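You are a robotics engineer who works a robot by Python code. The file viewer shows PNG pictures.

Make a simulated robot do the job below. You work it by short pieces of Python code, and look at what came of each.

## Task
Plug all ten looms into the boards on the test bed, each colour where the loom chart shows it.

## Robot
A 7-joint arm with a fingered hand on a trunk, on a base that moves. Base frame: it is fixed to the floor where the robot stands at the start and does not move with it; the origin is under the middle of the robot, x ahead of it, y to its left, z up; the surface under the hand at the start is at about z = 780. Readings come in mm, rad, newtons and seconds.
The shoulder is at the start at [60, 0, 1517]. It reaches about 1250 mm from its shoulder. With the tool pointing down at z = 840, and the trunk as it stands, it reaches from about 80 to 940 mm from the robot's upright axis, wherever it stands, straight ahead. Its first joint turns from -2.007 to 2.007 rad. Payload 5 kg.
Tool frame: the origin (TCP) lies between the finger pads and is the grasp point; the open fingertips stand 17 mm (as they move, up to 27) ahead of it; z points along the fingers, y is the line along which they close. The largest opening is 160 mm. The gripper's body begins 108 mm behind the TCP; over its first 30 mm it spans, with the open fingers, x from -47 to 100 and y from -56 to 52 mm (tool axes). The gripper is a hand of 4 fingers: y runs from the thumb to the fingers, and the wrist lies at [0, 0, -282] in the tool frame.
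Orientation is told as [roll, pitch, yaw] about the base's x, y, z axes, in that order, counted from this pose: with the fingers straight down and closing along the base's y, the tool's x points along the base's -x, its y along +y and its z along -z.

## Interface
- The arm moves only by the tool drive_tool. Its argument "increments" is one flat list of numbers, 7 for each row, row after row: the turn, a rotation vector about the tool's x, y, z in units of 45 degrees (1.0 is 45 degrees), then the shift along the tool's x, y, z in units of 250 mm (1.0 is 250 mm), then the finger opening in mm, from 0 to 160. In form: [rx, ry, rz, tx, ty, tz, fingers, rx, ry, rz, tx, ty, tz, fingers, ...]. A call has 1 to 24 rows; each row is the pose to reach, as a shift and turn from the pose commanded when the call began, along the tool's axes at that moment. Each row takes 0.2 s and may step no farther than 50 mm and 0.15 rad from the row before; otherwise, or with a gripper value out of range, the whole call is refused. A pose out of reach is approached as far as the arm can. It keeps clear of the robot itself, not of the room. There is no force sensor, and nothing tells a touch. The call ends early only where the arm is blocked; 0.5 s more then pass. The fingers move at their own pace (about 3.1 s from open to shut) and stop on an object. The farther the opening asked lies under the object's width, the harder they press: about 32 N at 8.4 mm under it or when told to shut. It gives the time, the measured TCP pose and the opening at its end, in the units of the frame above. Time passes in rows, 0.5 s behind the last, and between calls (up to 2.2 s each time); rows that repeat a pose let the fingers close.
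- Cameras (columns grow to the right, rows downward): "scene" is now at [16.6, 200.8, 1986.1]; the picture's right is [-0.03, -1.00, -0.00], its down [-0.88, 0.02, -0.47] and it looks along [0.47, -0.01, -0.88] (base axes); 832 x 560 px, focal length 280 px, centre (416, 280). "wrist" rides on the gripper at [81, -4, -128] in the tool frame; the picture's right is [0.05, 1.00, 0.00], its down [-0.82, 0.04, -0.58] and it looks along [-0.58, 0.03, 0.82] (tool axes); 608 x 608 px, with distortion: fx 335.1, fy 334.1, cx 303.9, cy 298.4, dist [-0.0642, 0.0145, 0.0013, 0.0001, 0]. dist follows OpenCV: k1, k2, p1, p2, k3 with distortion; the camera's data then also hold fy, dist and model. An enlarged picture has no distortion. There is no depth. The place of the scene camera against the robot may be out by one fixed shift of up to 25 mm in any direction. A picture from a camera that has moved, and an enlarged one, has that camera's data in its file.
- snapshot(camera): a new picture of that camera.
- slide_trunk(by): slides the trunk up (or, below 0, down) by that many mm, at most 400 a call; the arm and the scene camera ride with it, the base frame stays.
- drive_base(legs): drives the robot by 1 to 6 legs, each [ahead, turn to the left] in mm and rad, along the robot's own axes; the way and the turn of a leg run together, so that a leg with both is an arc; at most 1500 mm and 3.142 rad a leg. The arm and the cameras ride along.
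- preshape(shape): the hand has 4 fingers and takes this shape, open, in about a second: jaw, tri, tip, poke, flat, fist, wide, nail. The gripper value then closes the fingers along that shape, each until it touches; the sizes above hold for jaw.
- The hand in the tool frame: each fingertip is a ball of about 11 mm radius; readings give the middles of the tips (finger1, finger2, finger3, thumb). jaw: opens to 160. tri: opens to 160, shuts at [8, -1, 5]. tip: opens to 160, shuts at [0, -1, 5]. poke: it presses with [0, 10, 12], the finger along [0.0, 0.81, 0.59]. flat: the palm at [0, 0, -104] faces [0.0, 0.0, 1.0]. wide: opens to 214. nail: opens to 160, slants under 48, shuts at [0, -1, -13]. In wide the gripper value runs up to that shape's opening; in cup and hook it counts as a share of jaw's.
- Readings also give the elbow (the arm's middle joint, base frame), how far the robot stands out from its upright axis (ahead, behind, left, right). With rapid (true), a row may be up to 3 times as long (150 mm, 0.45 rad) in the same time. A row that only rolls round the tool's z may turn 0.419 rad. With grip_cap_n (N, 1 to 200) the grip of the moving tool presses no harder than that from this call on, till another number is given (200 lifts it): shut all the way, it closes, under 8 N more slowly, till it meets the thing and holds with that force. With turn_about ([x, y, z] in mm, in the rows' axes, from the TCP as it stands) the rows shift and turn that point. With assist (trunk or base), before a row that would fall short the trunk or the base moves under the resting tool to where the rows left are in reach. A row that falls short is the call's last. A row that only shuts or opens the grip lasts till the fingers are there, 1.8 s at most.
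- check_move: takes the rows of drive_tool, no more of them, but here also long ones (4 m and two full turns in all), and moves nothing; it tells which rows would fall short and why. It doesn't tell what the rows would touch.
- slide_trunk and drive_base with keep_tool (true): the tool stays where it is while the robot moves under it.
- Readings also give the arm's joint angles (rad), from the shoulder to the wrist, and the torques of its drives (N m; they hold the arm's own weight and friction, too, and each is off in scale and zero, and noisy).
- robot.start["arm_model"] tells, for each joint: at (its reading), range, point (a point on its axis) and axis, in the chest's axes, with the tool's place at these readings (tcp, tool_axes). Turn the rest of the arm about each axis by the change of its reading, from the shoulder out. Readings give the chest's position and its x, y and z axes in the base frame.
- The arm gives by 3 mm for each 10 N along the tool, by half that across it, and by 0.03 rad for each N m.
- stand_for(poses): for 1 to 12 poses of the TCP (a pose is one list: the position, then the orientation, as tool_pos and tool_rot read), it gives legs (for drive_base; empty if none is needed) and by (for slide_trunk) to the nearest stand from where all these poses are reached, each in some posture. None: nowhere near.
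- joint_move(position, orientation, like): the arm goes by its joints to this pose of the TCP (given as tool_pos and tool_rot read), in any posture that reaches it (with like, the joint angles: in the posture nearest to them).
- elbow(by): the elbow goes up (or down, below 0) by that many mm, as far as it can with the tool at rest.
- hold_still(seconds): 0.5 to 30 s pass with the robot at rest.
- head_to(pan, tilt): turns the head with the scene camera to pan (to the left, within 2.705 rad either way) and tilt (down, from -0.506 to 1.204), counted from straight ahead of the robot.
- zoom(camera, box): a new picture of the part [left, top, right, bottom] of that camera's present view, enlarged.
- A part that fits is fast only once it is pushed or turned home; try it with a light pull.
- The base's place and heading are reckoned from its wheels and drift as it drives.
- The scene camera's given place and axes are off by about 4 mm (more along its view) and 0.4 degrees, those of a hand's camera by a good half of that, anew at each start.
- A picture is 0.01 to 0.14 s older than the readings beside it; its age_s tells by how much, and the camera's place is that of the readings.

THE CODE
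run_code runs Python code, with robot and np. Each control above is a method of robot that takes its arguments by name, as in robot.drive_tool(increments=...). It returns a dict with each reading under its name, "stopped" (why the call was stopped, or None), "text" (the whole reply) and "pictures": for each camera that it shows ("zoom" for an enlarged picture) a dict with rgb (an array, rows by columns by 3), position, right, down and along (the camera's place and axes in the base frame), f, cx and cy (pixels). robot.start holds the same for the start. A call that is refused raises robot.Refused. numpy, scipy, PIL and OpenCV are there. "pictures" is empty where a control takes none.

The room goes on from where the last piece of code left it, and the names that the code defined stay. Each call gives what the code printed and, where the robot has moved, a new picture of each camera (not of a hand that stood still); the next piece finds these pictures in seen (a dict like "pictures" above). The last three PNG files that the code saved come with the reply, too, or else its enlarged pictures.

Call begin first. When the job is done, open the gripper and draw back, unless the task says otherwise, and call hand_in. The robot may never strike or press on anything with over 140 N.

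Request:
begin()

```text
The code runs in /workdir/runs/start0.
time: 0.0
tool_pos: [432.3, -409.3, 1115.9]
tool_rot: [-0.001, 0.001, 0.0]
grip_width: 160.3
shape: jaw
fingertips: [[29.9, 90.1, 7.2], [-0.2, 90.1, 6.1], [-29.6, 88.9, 7.2], [-0.7, -91.9, 3.3]]
joint angles: [0.963, 0.817, 0.154, 2.07, -0.41, 0.284, -2.033]
joint torques: [1.33, -43.09, 1.47, -5.67, 0.4, -0.25, -0.08]
elbow: [288.2, -318.3, 1830.4]
trunk travel left (down, up): [-872.0, 118.0]
robot x, y, heading: [-2.6, -3.3, -0.001]
stands out: [496.0, 310.0, 350.0, 517.0]
chest position: [0.5, 0.3, 1516.7]
chest axes: [[1.0, 0.0, -0.0001], [0.0, 1.0, 0.0001], [0.0001, -0.0001, 1.0]]
head pan, tilt: [-0.028, 1.084]
at 0 s; pictures: scene, wrist
```

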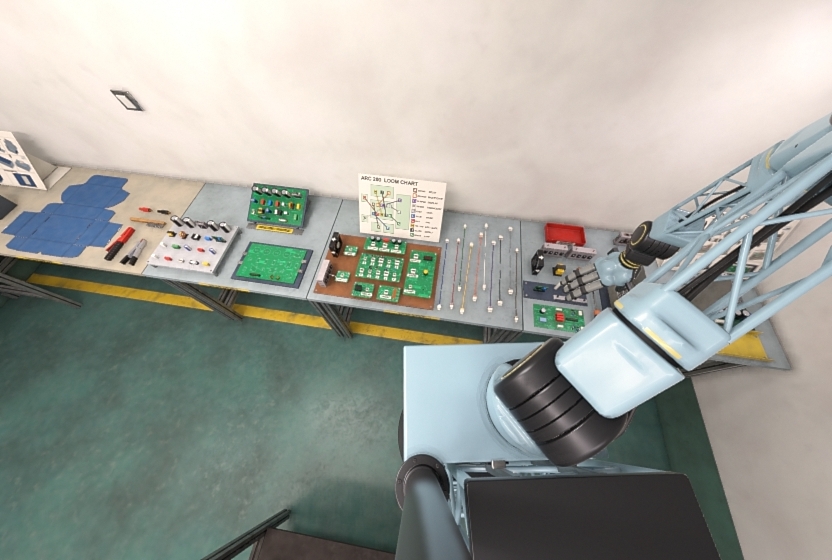

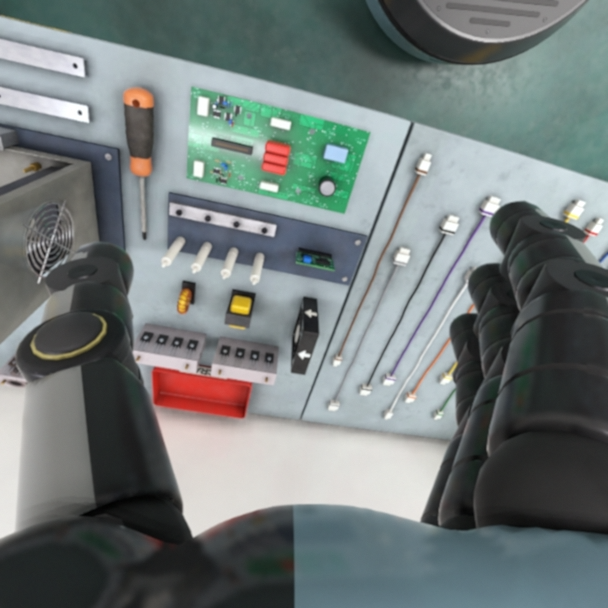

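```python
from PIL import Image
import cv2, time
def save(p, name):
    Image.fromarray(p['rgb'] if isinstance(p,dict) else p).save(name)
print(robot.start.keys())
print(robot.start['arm_model'])
r=robot.zoom(camera='scene',box=[350,165,455,245]); p=r['pictures']['zoom']; print({k:v for k,v in p.items() if k!='rgb'},p['rgb'].shape); save(p,'a.png')
r=robot.zoom(camera='scene',box=[305,220,445,320]); save(r['pictures']['zoom'],'b.png')
r=robot.zoom(camera='scene',box=[420,210,540,330]); save(r['pictures']['zoom'],'c.png')
```

```text
dict_keys(['stopped', 'text', 'time', 'tool_pos', 'tool_rot', 'grip_width', 'shape', 'fingertips', 'joint angles', 'joint torques', 'elbow', 'trunk travel left (down, up)', 'robot x, y, heading', 'stands out', 'chest position', 'chest axes', 'head pan, tilt', 'pictures', 'arm_model'])
{'at': [0.96412, 0.81681, 0.15394, 2.06944, -0.41068, 0.28379, -2.03331], 'range': [[-1.95477, 1.95477], [-0.31416, 2.70526], [-2.56563, 2.56563], [0.03491, 2.56563], [-2.86234, 2.86234], [-2.00713, 2.00713], [-3.00197, 3.00197]], 'point': [[59.9, 0.2, -99.9], [59.9, 0.2, 0.1], [122.2, -89.5, 102.6], [289.5, -319.0, 310.7], [352.8, -369.8, 180.3], [431.3, -409.0, -120.5], [431.3, -409.0, -190.5]], 'axis': [[0.0001, -0.0001, -1.0], [0.8215, 0.5702, 0.0], [0.4156, -0.5988, 0.6846], [0.752, 0.6496, 0.1117], [0.2506, -0.1251, -0.96], [0.4461, 0.895, -0.0001], [0.0, -0.0002, -1.0]], 'slides': [False, False, False, False, False, False, False], 'tcp': [431.3, -409.0, -402.3], 'tool_axes': [[-1.0, -0.0001, 0.0], [-0.0001, 1.0, -0.0002], [0.0, -0.0002, -1.0]]}
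{'position': array([  16.6,  200.8, 1986.1]), 'right': array([-2.770e-02, -9.996e-01, -1.000e-04]), 'down': array([-0.8833,  0.0246, -0.4682]), 'along': array([ 0.468 , -0.0129, -0.8836]), 'f': 1962.6, 'cx': 510.5, 'cy': 805.0, 'age_s': 0.015} (560, 832, 3)
at 0 s; pictures: a.png, b.png, c.png
```

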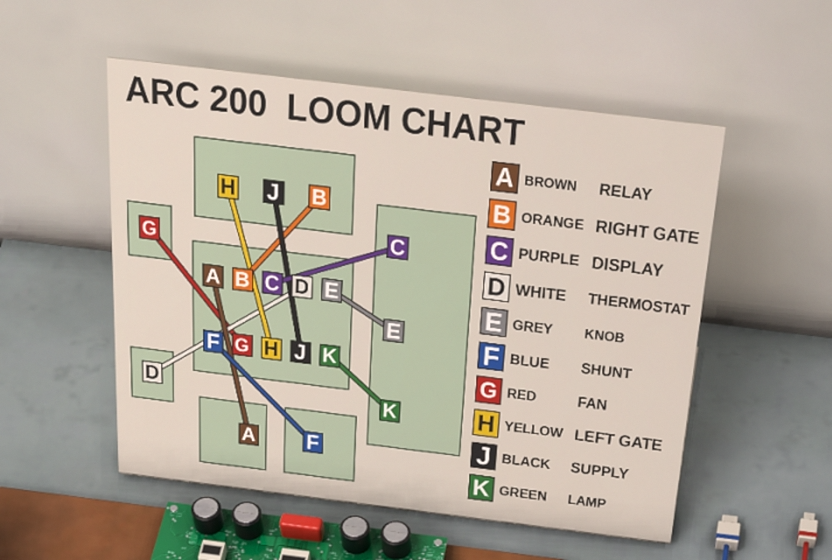

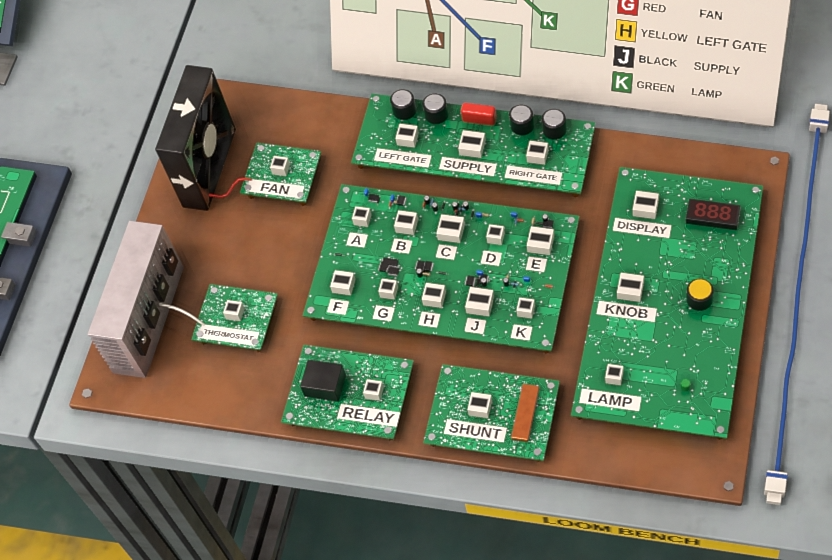

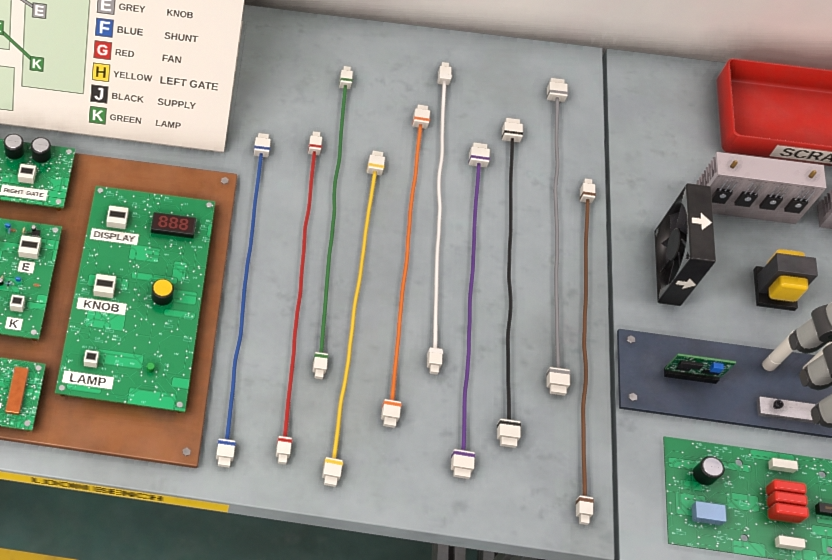

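```python
from scipy.spatial.transform import Rotation as Rot
np.set_printoptions(precision=2,suppress=True,linewidth=160)
def ray(p,u,v):
    if 'dist' in p and p['dist'] is not None:
        K=np.array([[p['f'],0,p['cx']],[0,p.get('fy',p['f']),p['cy']],[0,0,1.]])
        x,y=cv2.undistortPoints(np.array([[[u,v]]],float),K,np.array(p['dist'],float))[0,0]
    else:
        x=(u-p['cx'])/p['f']; y=(v-p['cy'])/p.get('fy',p['f'])
    d=np.array(p['along'])+x*np.array(p['right'])+y*np.array(p['down'])
    return d/np.linalg.norm(d)
def hit(p,u,v,z):
    d=ray(p,u,v); o=np.array(p['position'],float)
    return o+d*(z-o[2])/d[2]
def proj(p,X):
    X=np.atleast_2d(np.array(X,float))-np.array(p['position'])
    c=np.stack([X@np.array(p['right']),X@np.array(p['down']),X@np.array(p['along'])],1)
    if 'dist' in p and p['dist'] is not None:
        K=np.array([[p['f'],0,p['cx']],[0,p.get('fy',p['f']),p['cy']],[0,0,1.]])
        return cv2.projectPoints(c,np.zeros(3),np.zeros(3),K,np.array(p['dist'],float))[0][:,0]
    return np.stack([p['cx']+p['f']*c[:,0]/c[:,2],p['cy']+p.get('fy',p['f'])*c[:,1]/c[:,2]],1)
pb=robot.zoom(camera='scene',box=[305,220,445,320])['pictures']['zoom']
pc=robot.zoom(camera='scene',box=[420,210,540,330])['pictures']['zoom']
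for n,uv in dict(bedFL=(71,407),bedFR=(742,503),bedBR=(788,153),edgeL=(35,440),edgeR=(779,549),A=(361,215),E=(540,238),K=(525,307),LG=(406,133),fan=(280,163),disp=(646,202)).items():
    print(n,hit(pb,*uv,790))
for n,uv in dict(blueN=(226,452),blueF=(262,145),brownN=(584,509),brownF=(588,190),whiteF=(444,72),back=(604,48)).items():
    print(n,hit(pc,*uv,785))
print({k:v for k,v in robot.start['pictures']['wrist'].items() if k!='rgb'})
r=robot.zoom(camera='wrist',box=[380,140,520,280]); save(r['pictures']['zoom'],'a.png')
r=robot.zoom(camera='scene',box=[440,285,510,320]); save(r['pictures']['zoom'],'b.png')
r=robot.zoom(camera='scene',box=[355,245,415,290]); save(r['pictures']['zoom'],'c.png')
```

```text
bedFL [595.91 668.84 790.  ]
bedFR [493.74 108.98 790.  ]
bedBR [836.72  47.25 790.  ]
edgeL [566.23 694.46 790.  ]
edgeR [453.32  81.47 790.  ]
A [780.26 435.64 790.  ]
E [751.58 274.71 790.  ]
K [681.59 287.51 790.  ]
LG [868.83 399.11 790.  ]
fan [838.61 512.98 790.  ]
disp [786.99 179.17 790.  ]
blueN [509.63  79.73 785.  ]
blueF [878.78  14.65 785.  ]
brownN [ 440.71 -262.52  785.  ]
brownF [ 808.47 -338.91  785.  ]
whiteF [ 976.03 -204.3   785.  ]
back [1006.16 -396.71  785.  ]
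{'position': array([ 350.2, -412.9, 1242.7]), 'right': array([-0.05,  1.  ,  0.  ]), 'down': array([0.82, 0.04, 0.58]), 'along': array([ 0.58,  0.03, -0.82]), 'f': 335.1, 'cx': 303.9, 'cy': 298.4, 'fy': 334.1, 'dist': array([-0.06,  0.01,  0.  ,  0.  ,  0.  ]), 'model': 'radial', 'age_s': 0.018}
at 0 s; pictures: a.png, b.png, c.png
```

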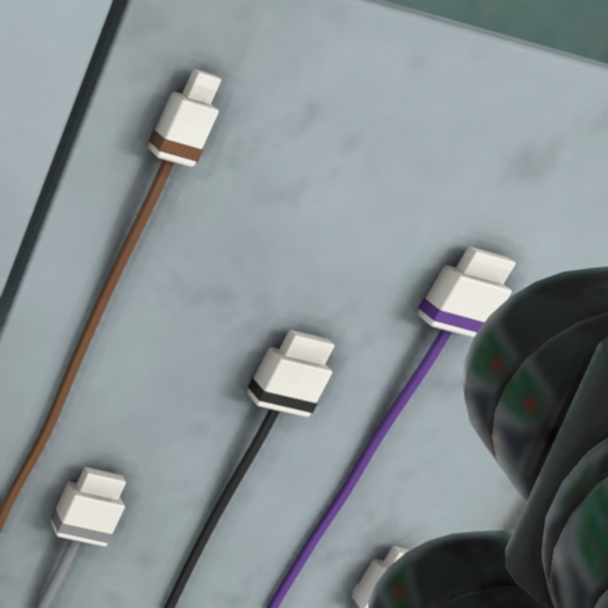

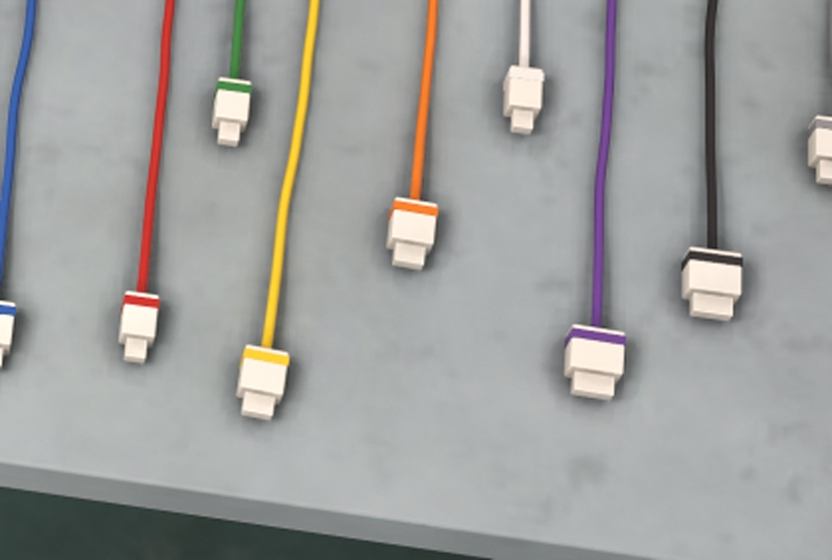

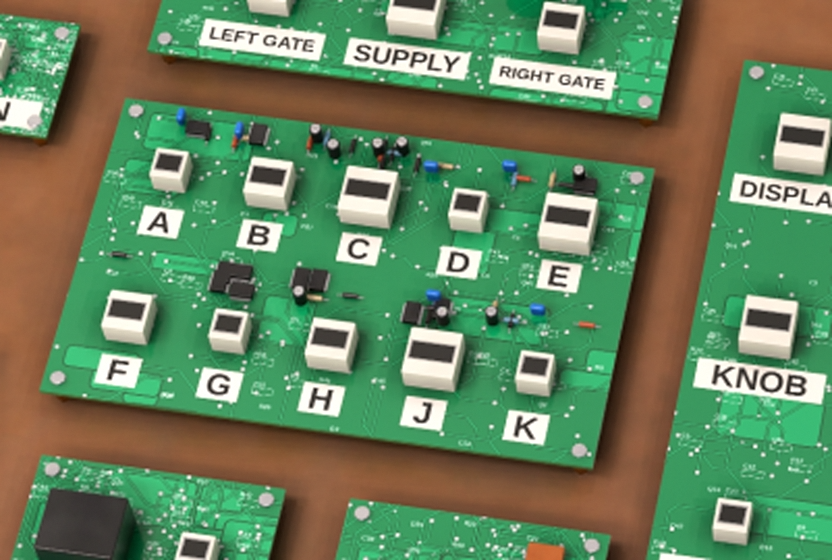

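```python
np.set_printoptions(precision=3,suppress=True,linewidth=160)
ps=robot.start['pictures']['scene']
print(hit(ps,290,512,780),hit(ps,290,512,0),hit(ps,400,550,780),hit(ps,345,337,0),hit(ps,487,340,0))
r=robot.preshape(shape='tip'); print(r['text'])
r=robot.head_to(pan=1.6,tilt=1.2); save(r['pictures']['scene'],'a.png')
r=robot.head_to(pan=-0.9,tilt=1.0)
print(r['text'])
```

```text
[-221.012  634.136  780.   ] [-374.679  914.38    -0.   ] [-327.722  262.103  780.   ] [616.145 698.383   0.   ] [ 565.663 -325.586    0.   ]
time: 0.9
tool_pos: [432.3, -409.3, 1115.9]
tool_rot: [-0.001, 0.001, 0.0]
grip_width: 160.3
shape: tip
fingertips: [[30.3, 122.7, -14.6], [-0.2, 90.1, 6.1], [-30.0, 122.1, -14.7], [-0.1, -92.9, 3.7]]
joint angles: [0.965, 0.817, 0.154, 2.07, -0.41, 0.284, -2.033]
joint torques: [1.19, -43.54, 1.24, -5.82, 0.33, -0.26, -0.02]
elbow: [288.2, -318.3, 1830.4]
trunk travel left (down, up): [-872.0, 118.0]
robot x, y, heading: [-2.6, -3.3, -0.001]
stands out: [496.0, 310.0, 350.0, 518.0]
chest position: [0.5, 0.3, 1516.7]
chest axes: [[1.0, 0.0, -0.0001], [0.0, 1.0, 0.0002], [0.0001, -0.0002, 1.0]]
head pan, tilt: [-0.028, 1.084]
Traceback (most recent call last):
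  File "code3", line 6, in <module>
    r=robot.head_to(pan=1.6,tilt=1.2); save(r['pictures']['scene'],'a.png')
                                            ~~~~~~~~~~~~~^^^^^^^^^
KeyError: 'scene'
at 3 s; pictures: scene, wrist
```

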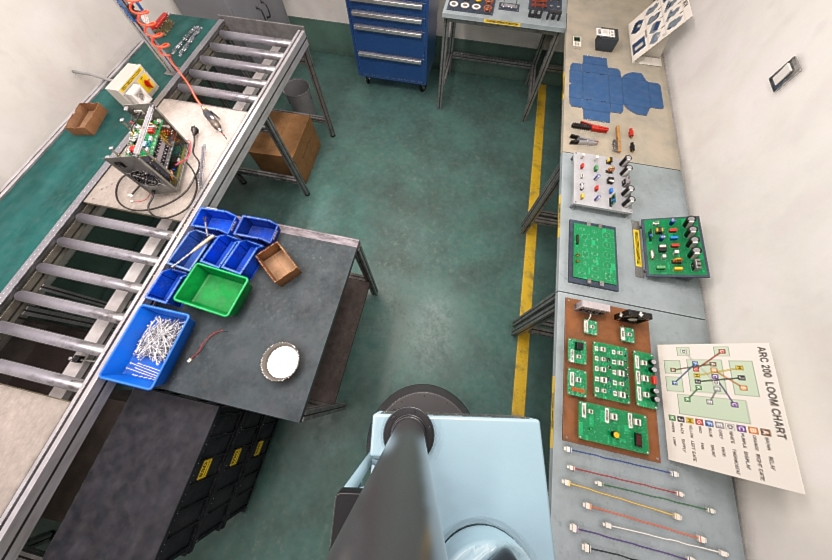

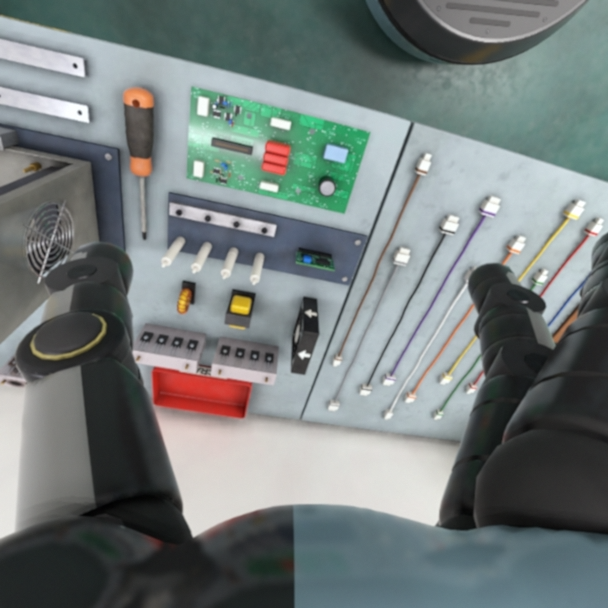

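```python
r=robot.head_to(pan=-0.9,tilt=1.0)
def grip(w,n=1,**kw):
    return robot.drive_tool(increments=[0,0,0,0,0,0,w]*n,**kw)
for w in [100,60,40,30,20,10,0]:
    r=grip(w,2); print(w,r['grip_width'],r['fingertips'],r['time'],r['pictures'].keys())
    if w==20:
        ps=robot.snapshot(camera='scene')['pictures']['scene']
        c=proj(ps,[432,-409,1170])[0]; print(c)
        save(robot.zoom(camera='scene',box=[c[0]-70,c[1]-50,c[0]+70,c[1]+50])['pictures']['zoom'],'a.png')
        save(robot.snapshot(camera='wrist')['pictures']['wrist'],'b.png')
r=robot.preshape(shape='nail'); print(r['fingertips'])
for w in [100,60,48,40,30,20,10,0,20]:
    r=grip(w,2); print(w,r['grip_width'],r['fingertips'],r['time'])
save(robot.zoom(camera='scene',box=[c[0]-70,c[1]-50,c[0]+70,c[1]+50])['pictures']['zoom'],'c.png')
```

```text
100 100.0 [[29.9, 123.8, -14.5], [0.1, 59.9, 5.8], [-30.4, 123.8, -14.5], [-0.4, -62.7, 3.8]] 7.7 dict_keys([])
60 59.8 [[30.0, 123.5, -12.7], [0.0, 39.5, 5.6], [-30.2, 123.2, -12.7], [-0.4, -42.0, 3.6]] 9.6 dict_keys([])
40 39.5 [[29.9, 124.2, -15.5], [0.1, 29.6, 6.7], [-30.2, 124.9, -15.5], [0.1, -32.0, 3.9]] 11.0 dict_keys([])
30 30.7 [[29.7, 121.9, -12.5], [-1.0, 25.3, 6.1], [-30.0, 122.0, -12.2], [-0.1, -27.7, 3.9]] 12.3 dict_keys([])
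20 19.5 [[30.3, 120.1, -11.8], [0.6, 20.3, 5.9], [-30.1, 120.3, -11.0], [-0.2, -23.2, 4.2]] 13.7 dict_keys([])
[415.065 242.25 ]
10 8.5 [[29.8, 123.2, -12.2], [0.2, 14.6, 5.8], [-29.7, 122.6, -13.1], [-0.3, -16.1, 3.5]] 14.8 dict_keys([])
0 0.0 [[29.7, 113.7, -5.6], [0.3, 7.9, 4.9], [-30.3, 114.1, -5.5], [-0.1, -8.2, 3.4]] 16.0 dict_keys([])
[[30.1, 120.6, -11.0], [0.0, 86.1, 7.6], [-30.7, 121.4, -10.9], [0.2, -82.1, 8.8]]
100 100.4 [[29.4, 122.1, -11.7], [-0.9, 61.3, 7.0], [-30.9, 121.7, -11.7], [0.1, -62.0, 3.5]] 19.2
60 59.7 [[29.8, 122.8, -13.4], [0.1, 40.3, -2.6], [-30.1, 115.7, -8.0], [-0.4, -43.1, -4.1]] 21.2
48 47.7 [[29.5, 123.8, -14.9], [-1.1, 32.5, -12.2], [-30.0, 119.7, -10.0], [0.3, -37.4, -12.0]] 22.3
40 38.2 [[29.6, 125.6, -14.9], [0.2, 30.4, -12.0], [-30.5, 124.2, -15.4], [0.0, -33.2, -13.8]] 23.3
30 29.0 [[29.6, 125.6, -14.9], [-0.2, 25.1, -12.0], [-30.5, 124.2, -15.4], [0.3, -28.0, -13.9]] 24.7
20 18.7 [[29.7, 124.7, -15.4], [-0.6, 20.2, -11.8], [-30.8, 123.0, -13.1], [-0.5, -21.8, -14.1]] 25.8
10 9.6 [[30.0, 125.1, -14.7], [0.9, 15.4, -12.2], [-29.4, 124.8, -14.5], [0.4, -17.9, -14.7]] 27.2
0 0.0 [[29.9, 114.3, -6.7], [0.5, 7.0, -13.9], [-30.0, 110.6, -2.9], [-0.4, -9.7, -16.6]] 28.5
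20 17.9 [[29.9, 124.4, -14.3], [0.1, 20.2, -12.8], [-30.6, 125.5, -14.8], [0.0, -22.6, -13.3]] 29.9
at 30 s; pictures: scene, wrist, a.png, b.png, c.png
```

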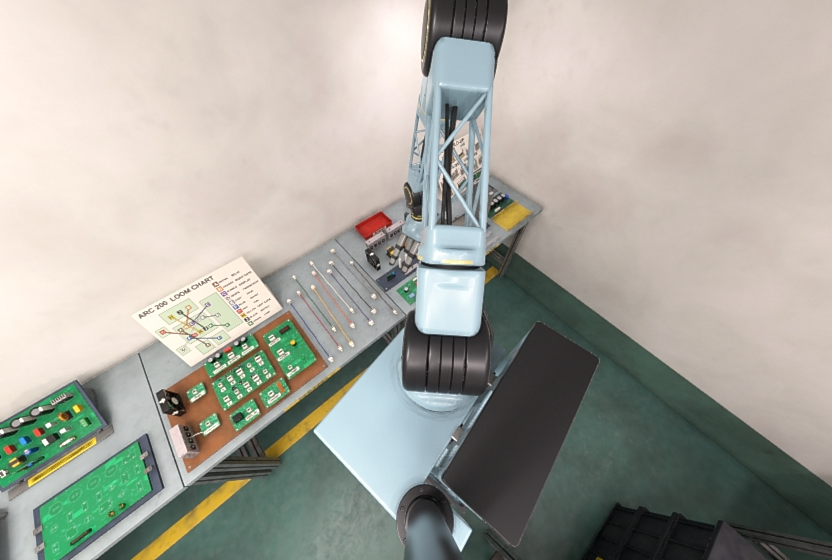

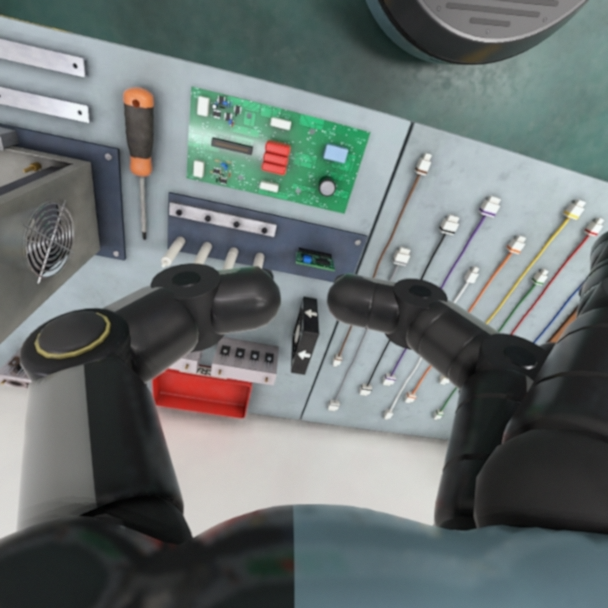

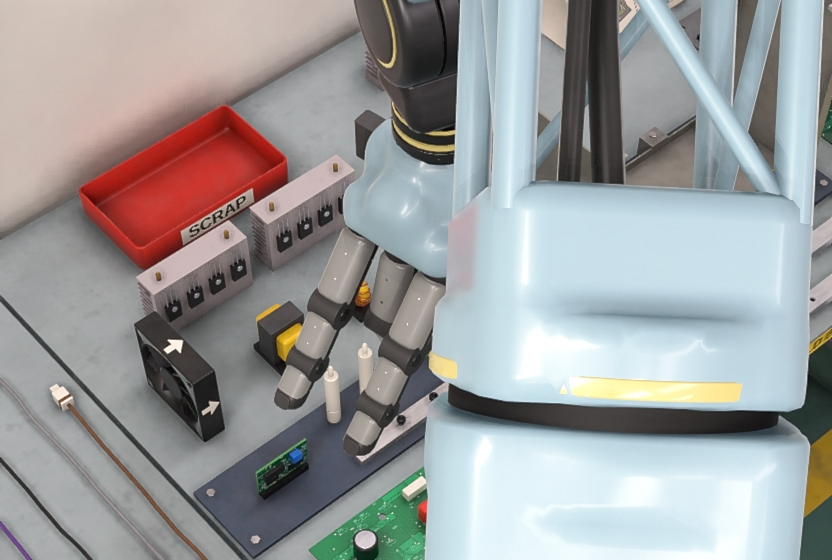

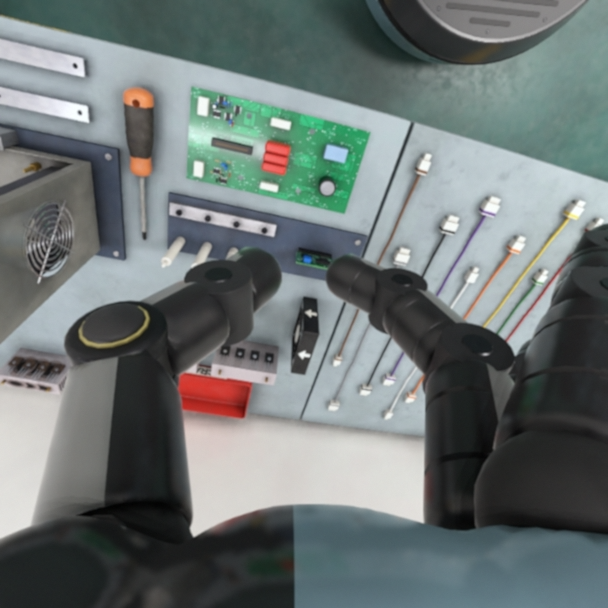

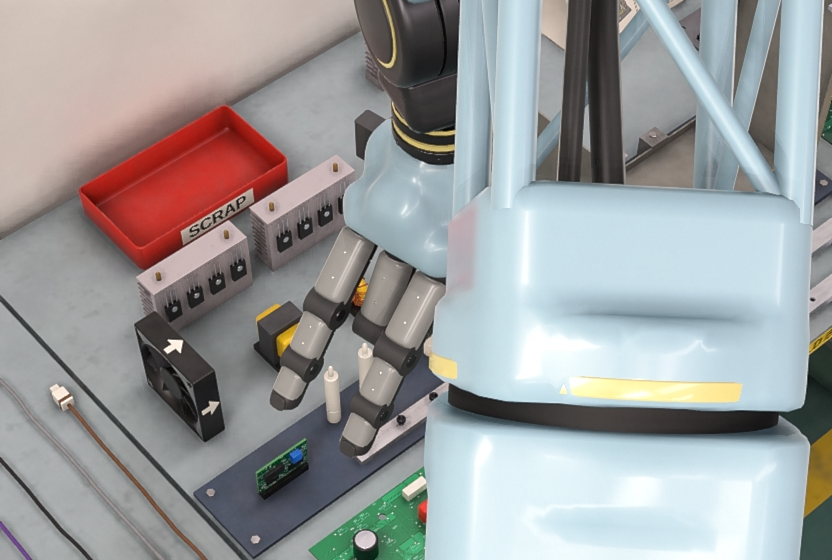

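```python
r=robot.preshape(shape='tip')
r=robot.head_to(pan=0,tilt=1.1)
r=robot.drive_base(legs=[[0,1.39],[220,0],[0,-1.57]])
print(r['text'])
```

```text
time: 41.9
tool_pos: [389.1, -259.7, 1115.9]
tool_rot: [-0.001, -0.001, -0.172]
grip_width: 159.2
shape: tip
fingertips: [[29.9, 124.4, -14.3], [-0.1, 90.7, 6.0], [-30.6, 125.5, -14.8], [0.4, -93.1, 3.9]]
joint angles: [0.965, 0.817, 0.155, 2.07, -0.412, 0.284, -2.033]
joint torques: [1.12, -43.38, 1.24, -5.39, 0.31, -0.28, 0.0]
elbow: [264.8, -143.5, 1824.1]
trunk travel left (down, up): [-872.0, 118.0]
robot x, y, heading: [33.4, 219.0, -0.172]
stands out: [496.0, 310.0, 350.0, 519.0]
chest position: [35.3, 217.5, 1517.1]
chest axes: [[0.9848, -0.174, -0.0001], [0.174, 0.9848, 0.0], [0.0001, 0.0, 1.0]]
head pan, tilt: [0.0, 1.1]
at 42 s; pictures: scene, wrist
```

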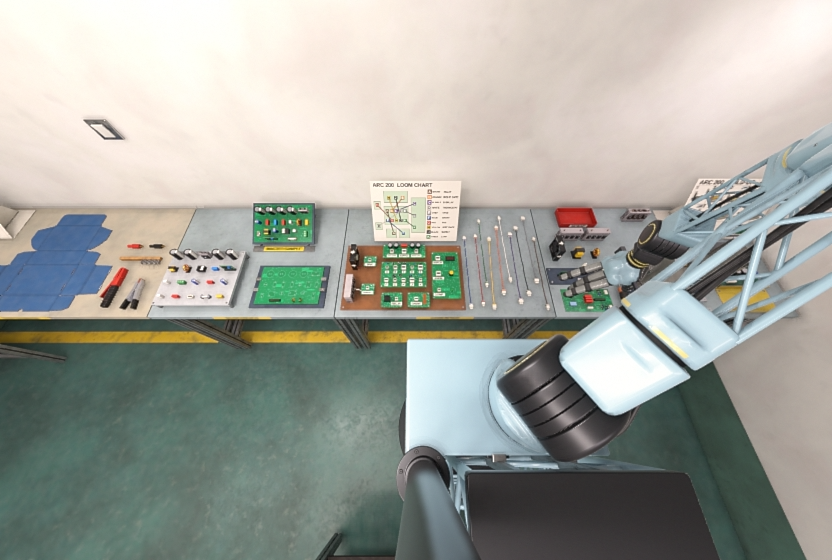

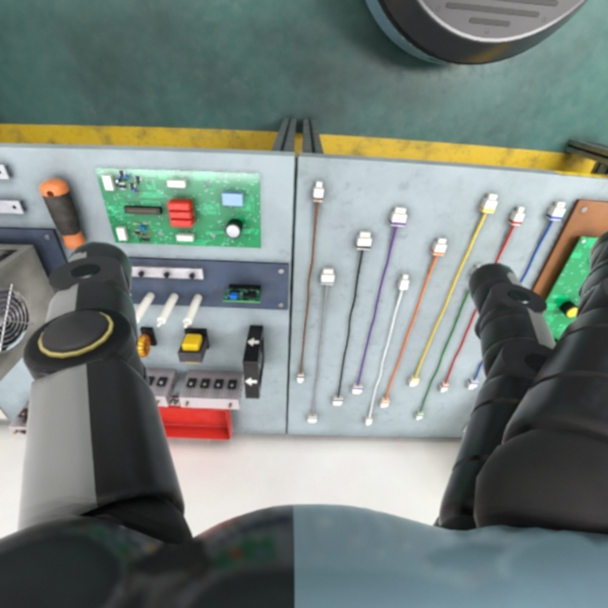

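```python
import pickle, os
HEAD=-0.175
RWB=Rot.from_euler('z',-HEAD).as_matrix()   # base -> W
R0=np.diag([-1.,1,-1])
def Rx(a): return Rot.from_euler('x',a,degrees=True).as_matrix()
def Ry(a): return Rot.from_euler('y',a,degrees=True).as_matrix()
def Rz(a): return Rot.from_euler('z',a,degrees=True).as_matrix()
S={'r':r,'w':160.}
def upd(r):
    S['r']=r
    if r.get('stopped'): print('STOPPED:',r['stopped'])
    return r
def pose(r=None):
    r=r or S['r']
    return RWB@np.array(r['tool_pos'],float), RWB@Rot.from_euler('xyz',r['tool_rot']).as_matrix()@R0
def toW(p):
    q=dict(p)
    for k in ('position','right','down','along'): q[k]=RWB@np.array(p[k],float)
    return q
def snap(cam='wrist'):
    return toW(robot.snapshot(camera=cam)['pictures'][cam])
def zoom(cam,box):
    return toW(robot.zoom(camera=cam,box=[float(b) for b in box])['pictures']['zoom'])
def TR(yaw=0,tilt=0,roll=0):
    # tilt>0: camera side up (fingers point to the camera's side, i.e. to the robot at yaw 0); roll>0 lifts the +y side
    return Rz(yaw)@Rx(roll)@Ry(tilt)@R0
def rows_to(p0,R0_,p1,R1,w,step=35.,astep=0.11,ease=True):
    d=R0_.T@(p1-p0); rv=Rot.from_matrix(R0_.T@R1).as_rotvec()
    k=1.3 if ease else 1
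    n=int(max(1,np.ceil(k*np.linalg.norm(d)/step),np.ceil(k*np.linalg.norm(rv)/astep)))
    s=np.arange(1,n+1)/n
    if ease and n>2: s=0.5*s+0.5*(0.5-0.5*np.cos(np.pi*s))
    return [(p0+(p1-p0)*t, R0_@Rot.from_rotvec(rv*t).as_matrix(), w) for t in s]
def enc(rows,p0,Rr):
    out=[]
    for p,R,w in rows:
        out+=list(Rot.from_matrix(Rr.T@R).as_rotvec()/(np.pi/4))+list(Rr.T@(p-p0)/250.)+[float(w)]
    return [float(x) for x in out]
def send(rows,p0,Rr,**kw):
    for i in range(0,len(rows),24):
        ch=rows[i:i+24]
        r=upd(robot.drive_tool(increments=enc(ch,p0,Rr),**kw))
        if r.get('stopped'): return r
        p0,Rr=ch[-1][0],ch[-1][1]; S['w']=ch[-1][2]
    return r
def goto(p,R=None,w=None,step=35.,astep=0.11,fix=0,**kw):
    p0,Rr=pose(); R=Rr if R is None else R; w=S['w'] if w is None else w; p=np.array(p,float)
    r=send(rows_to(p0,Rr,p,R,w,step,astep),p0,Rr,**kw)
    for i in range(fix):
        if r.get('stopped'): break
        p0,Rr=pose()
        if np.linalg.norm(p-p0)<0.5 and Rot.from_matrix(Rr.T@R).magnitude()<0.004: break
        r=send(rows_to(p0,Rr,p,R,w,step,astep),p0,Rr,**kw)
    return r
def check(poses):
    p0,Rr=pose()
    return robot.check_move(increments=enc([(np.array(p,float),R,S['w']) for p,R in poses],p0,Rr))['text']
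def st():
    p,R=pose(); r=S['r']
    print('t',r['time'],'p',p.round(1),'z',R[:,2].round(3),'y',R[:,1].round(3),'w',r['grip_width'],'q',r['joint angles'],'trunk',r['trunk travel left (down, up)'][1])
st()
print(TR(0,35))
t=time.time(); ps=zoom('scene',[335,225,555,320]); print(time.time()-t); save(ps,'a.png')
print(check([([520,100,1100],TR(0,35)),([600,480,1050],TR(0,35))]))
```

```text
t 41.9 p [ 428.4 -188.  1115.9] z [ 0.001 -0.001 -1.   ] y [-0.003  1.    -0.001] w 159.2 q [0.965, 0.817, 0.155, 2.07, -0.412, 0.284, -2.033] trunk 118.0
[[-0.819  0.    -0.574]
 [ 0.     1.     0.   ]
 [ 0.574  0.    -0.819]]
1.115701675415039
every row is in reach
fingertips at the last pose, as now bent (base frame): [[681.0, 493.0, 1079.0], [688.0, 457.0, 1045.0], [730.0, 485.0, 1045.0], [657.0, 277.0, 1047.0]]
at 42 s; pictures: scene, wrist, a.png
```

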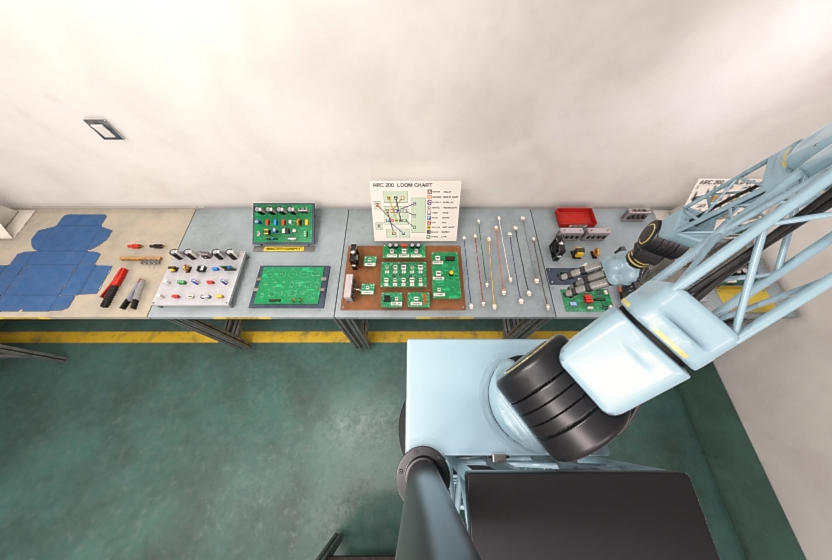

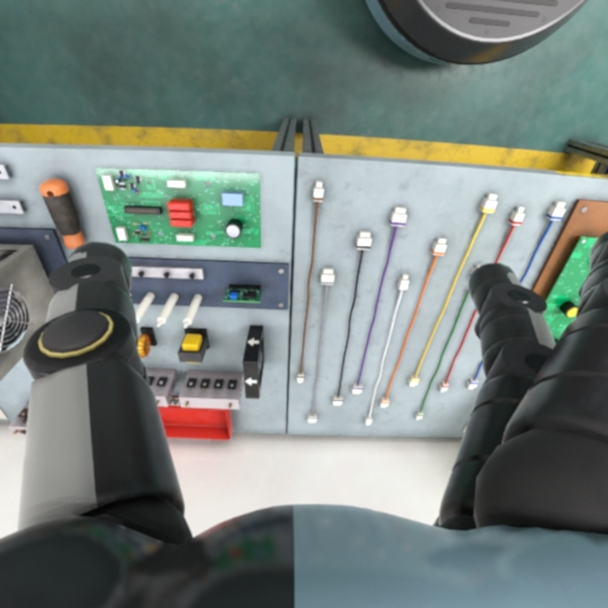

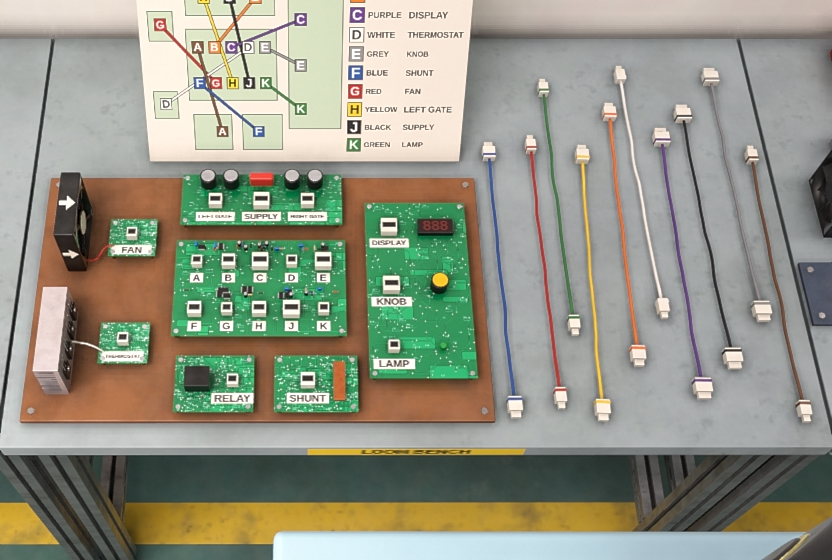

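```python
V=[]
def survey(tag,boxes=None):
    boxes=boxes or [[x,y,x+200,y+200] for y in (0,170,320) for x in (104,304)]
    p,R=pose(); full=snap()
    v=dict(tag=tag,p=p,R=R,full=full,z=[zoom('wrist',b) for b in boxes],r={k:x for k,x in S['r'].items() if k!='pictures'})
    V.append(v)
    Rc=np.stack([full['right'],full['down'],full['along']],1)
    print(tag,'cam in tool',(R.T@(full['position']-p)).round(2),Rot.from_matrix(R.T@Rc).as_rotvec().round(4))
    return v
goto([520,100,1100],TR(0,20)); st()
goto([620,480,1000],TR(0,35)); st(); v=survey('v1')
save(v['z'][2],'a.png'); save(v['z'][3],'b.png')
```

```text
t 44.8 p [ 522.2  100.2 1097.3] z [-0.339  0.005 -0.941] y [0.003 1.    0.004] w 159.2 q [0.307, 0.892, 0.108, 1.997, -0.271, 0.613, -1.541] trunk 118.0
t 48.5 p [ 615.9  480.5 1000.9] z [-0.575 -0.007 -0.818] y [-0.004  1.    -0.006] w 159.2 q [-0.194, 1.325, 0.248, 1.295, -0.066, 1.124, -1.196] trunk 118.0
v1 cam in tool [  81.47   -3.64 -127.77] [-0.493 -0.468  1.468]
at 49 s; pictures: scene, wrist, a.png, b.png
```

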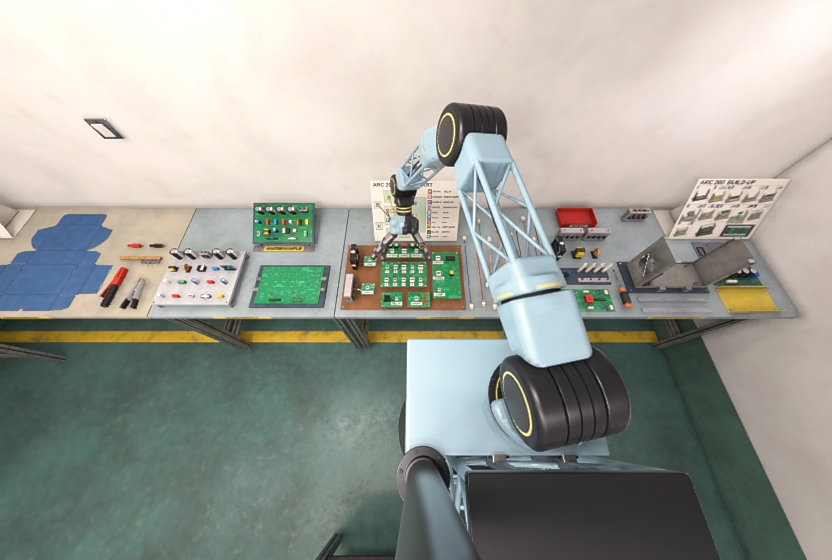

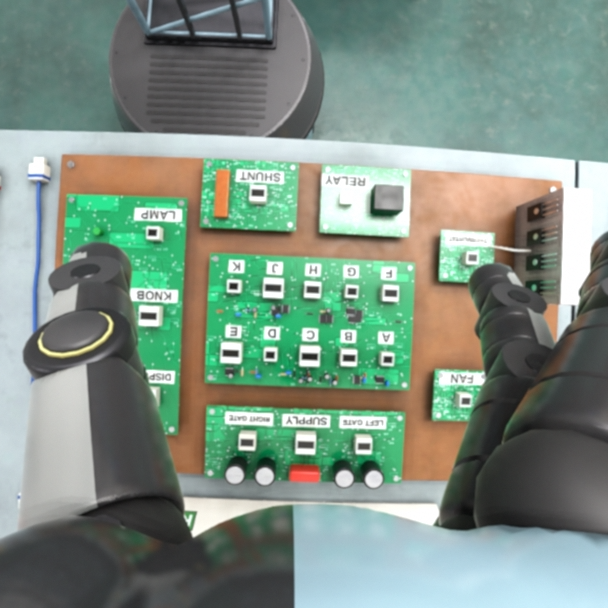

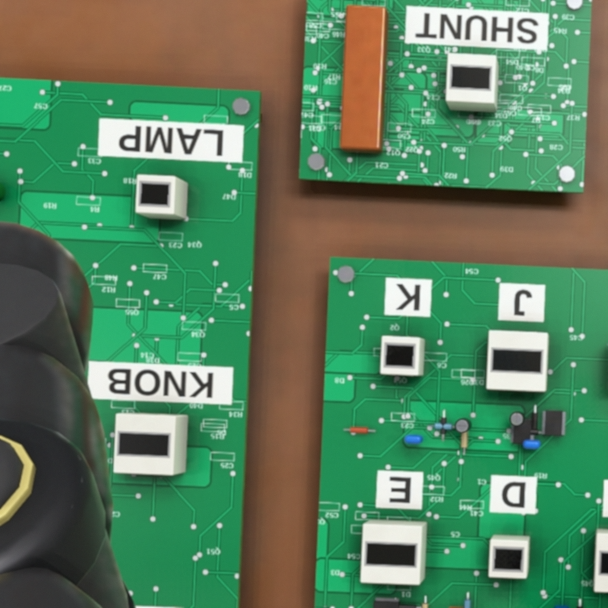

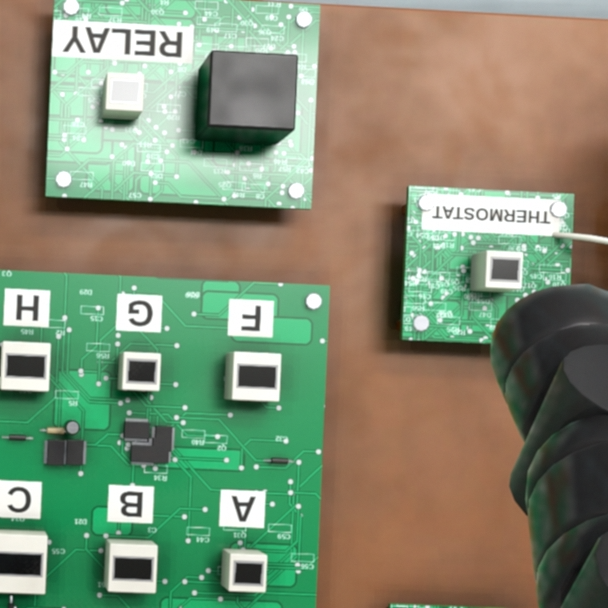

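```python
for tag,p,R in [('v2',[560,480,940],TR(0,0)),('v3',[640,320,930],TR(0,30)),('v4',[600,400,930],TR(-50,10)),('v5',[680,470,920],TR(0,25)),('v6',[560,480,920],TR(0,30)),('v7',[640,640,950],TR(0,25)),('v8',[600,550,950],TR(50,5)),('v9',[600,480,950],TR(0,-20))]:
    goto(p,R); st(); v=survey(tag)
save(V[4]['z'][2],'a.png'); save(V[-1]['z'][2],'b.png')
```

```text
t 50.6 p [560.5 480.2 941. ] z [-0.006  0.005 -1.   ] y [0.008 1.    0.005] w 159.2 q [-0.447, 1.162, 0.026, 1.871, -0.15, 0.112, -0.956] trunk 118.0
v2 cam in tool [  79.48   -4.88 -127.35] [-0.492 -0.466  1.467]
t 52.5 p [641.6 322.  928.9] z [-0.494 -0.001 -0.869] y [-0.005  1.     0.001] w 159.2 q [-0.002, 1.381, 0.204, 1.339, -0.188, 0.958, -1.33] trunk 118.0
v3 cam in tool [  81.84   -6.06 -128.44] [-0.491 -0.468  1.467]
t 55.4 p [600.3 398.2 932. ] z [-0.115  0.128 -0.985] y [ 0.766  0.643 -0.006] w 159.2 q [-0.134, 1.203, 0.119, 1.792, 0.161, 0.244, -0.67] trunk 118.0
v4 cam in tool [  79.65   -4.65 -127.87] [-0.49  -0.463  1.466]
t 58.3 p [678.7 469.6 919.8] z [-0.423  0.003 -0.906] y [0.002 1.    0.003] w 159.2 q [-0.188, 1.445, 0.234, 1.15, -0.141, 0.981, -1.196] trunk 118.0
v5 cam in tool [  81.51   -3.64 -129.15] [-0.492 -0.468  1.466]
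t 59.7 p [561.4 481.1 919.3] z [-0.498 -0.002 -0.867] y [-0.003  1.    -0.001] w 159.2 q [-0.211, 1.379, 0.241, 1.431, -0.106, 0.845, -1.162] trunk 118.0
v6 cam in tool [  80.15   -4.29 -127.86] [-0.49  -0.465  1.467]
t 61.7 p [640.1 638.9 949. ] z [-0.425  0.002 -0.905] y [0.004 1.    0.   ] w 159.2 q [-0.396, 1.463, 0.276, 1.035, -0.084, 1.049, -1.028] trunk 118.0
v7 cam in tool [  81.19   -3.43 -127.04] [-0.491 -0.466  1.468]
t 64.5 p [598.8 550.6 949.4] z [-0.052 -0.066 -0.996] y [-0.767  0.642 -0.002] w 159.2 q [-0.414, 1.211, 0.185, 1.648, -0.529, 0.417, -1.459] trunk 118.0
v8 cam in tool [  81.05   -4.12 -128.24] [-0.492 -0.466  1.467]
t 67.4 p [601.9 478.  951.7] z [ 0.342 -0.    -0.94 ] y [-0.002  1.    -0.001] w 159.2 q [-0.744, 1.189, -0.243, 1.983, -0.028, -0.295, -0.862] trunk 118.0
v9 cam in tool [  82.59   -4.35 -127.42] [-0.492 -0.463  1.464]
at 67 s; pictures: scene, wrist, a.png, b.png
```

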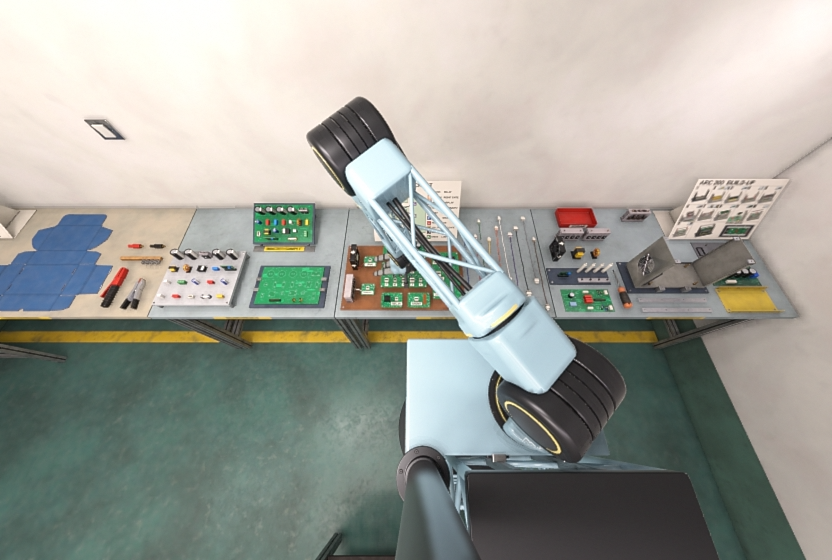

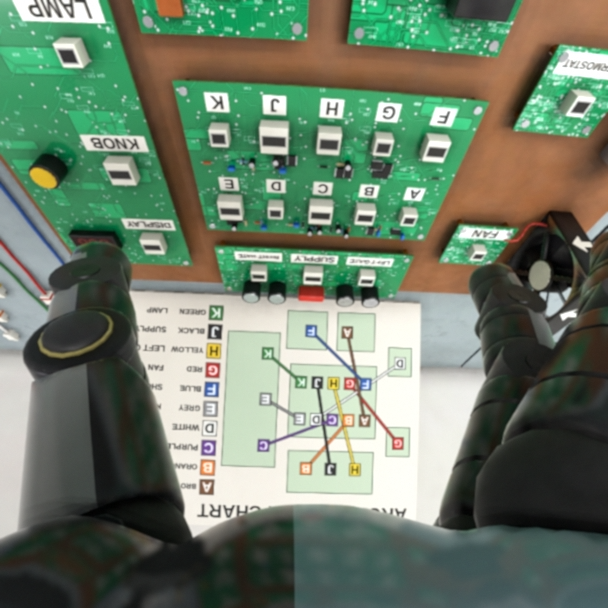

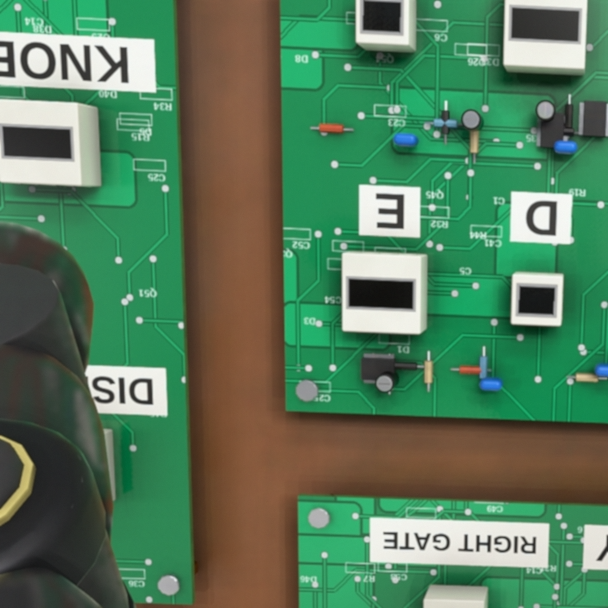

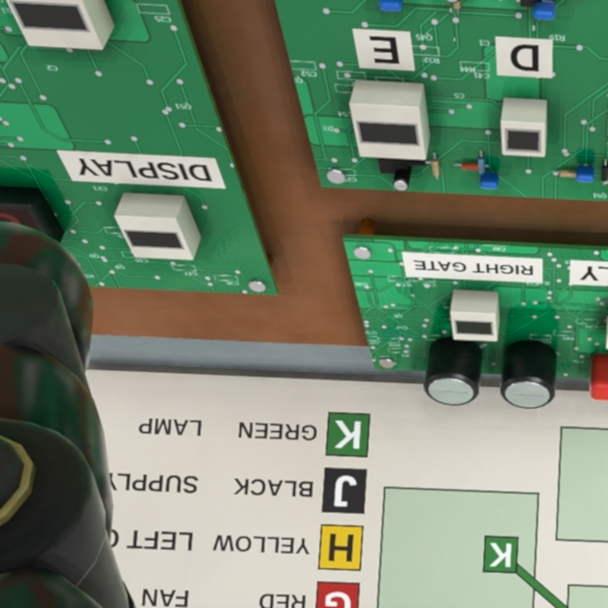

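```python
def Hplane(p,z,u0,v0,res):
    # ortho pixel (col,row) -> picture pixel ; col runs along -v, row along -u ; (u0,v0) = top-left corner
    K=np.array([[p['f'],0,p['cx']],[0,p.get('fy',p['f']),p['cy']],[0,0,1.]])
    Rc=np.stack([p['right'],p['down'],p['along']],0)
    A=np.array([[0,-res,u0-p['position'][0]],[-res,0,v0-p['position'][1]],[0,0,z-p['position'][2]]])
    return K@Rc@A
def ortho(pics,z,u0,u1,v0,v1,res):
    W_=int((v1-v0)/res); H_=int((u1-u0)/res); out=np.zeros((H_,W_,3),np.uint8)
    for p in pics:
        H=Hplane(p,z,u1,v1,res)
        im=cv2.warpPerspective(p['rgb'],H,(W_,H_),flags=cv2.INTER_LINEAR|cv2.WARP_INVERSE_MAP)
        m=cv2.warpPerspective(np.full(p['rgb'].shape[:2],255,np.uint8),H,(W_,H_),flags=cv2.INTER_LINEAR|cv2.WARP_INVERSE_MAP)==255
        out[m]=im[m]
    return out
print({k:v for k,v in V[0]['z'][0].items() if k!='rgb'})
sift=cv2.SIFT_create(6000)
res=0.2; Z0=797
F=[]
for v in V:
    o=ortho(v['z'],Z0,450,860,190,780,res); v['o']=o
    g=cv2.cvtColor(o,cv2.COLOR_RGB2GRAY)
    kp,de=sift.detectAndCompute(g,cv2.erode((o.max(2)>0).astype(np.uint8),np.ones((15,15))))
    P=np.array([[860-k.pt[1]*res,780-k.pt[0]*res,Z0] for k in kp]); F.append((P,de))
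    print(v['tag'],len(P))
save(cv2.resize(V[0]['o'],None,fx=0.4,fy=0.4,interpolation=cv2.INTER_AREA),'a.png')
bf=cv2.BFMatcher(); M=[]
for i in range(len(V)):
    for j in range(i+1,len(V)):
        ms=bf.knnMatch(F[i][1],F[j][1],k=2)
        g=[(a.queryIdx,a.trainIdx) for a,b in ms if a.distance<0.7*b.distance and np.linalg.norm(F[i][0][a.queryIdx]-F[j][0][a.trainIdx])<15]
        for a,b in g: M.append((i,j,F[i][0][a],F[j][0][b]))
        print(i,j,len(g),end=' | ')
```

```text
{'position': array([ 622.736,  477.72 , 1152.3  ]), 'right': array([-0.045,  0.999,  0.024]), 'down': array([0.999, 0.045, 0.005]), 'along': array([ 0.004,  0.024, -1.   ]), 'f': 925.0, 'cx': 597.9, 'cy': 882.1, 'age_s': 0.021}
v1 5682
v2 5935
v3 4439
v4 5840
v5 5765
v6 5617
v7 4845
v8 5866
v9 5028
0 1 1204 | 0 2 705 | 0 3 1130 | 0 4 1502 | 0 5 1206 | 0 6 800 | 0 7 1110 | 0 8 825 | 1 2 602 | 1 3 1513 | 1 4 1624 | 1 5 1842 | 1 6 964 | 1 7 1489 | 1 8 1515 | 2 3 1117 | 2 4 886 | 2 5 677 | 2 6 6 | 2 7 250 | 2 8 388 | 3 4 1682 | 3 5 2000 | 3 6 331 | 3 7 1154 | 3 8 1021 | 4 5 1843 | 4 6 706 | 4 7 1202 | 4 8 890 | 5 6 898 | 5 7 2010 | 5 8 1022 | 6 7 1257 | 6 8 542 | 7 8 1222 |
at 67 s; pictures: a.png
```

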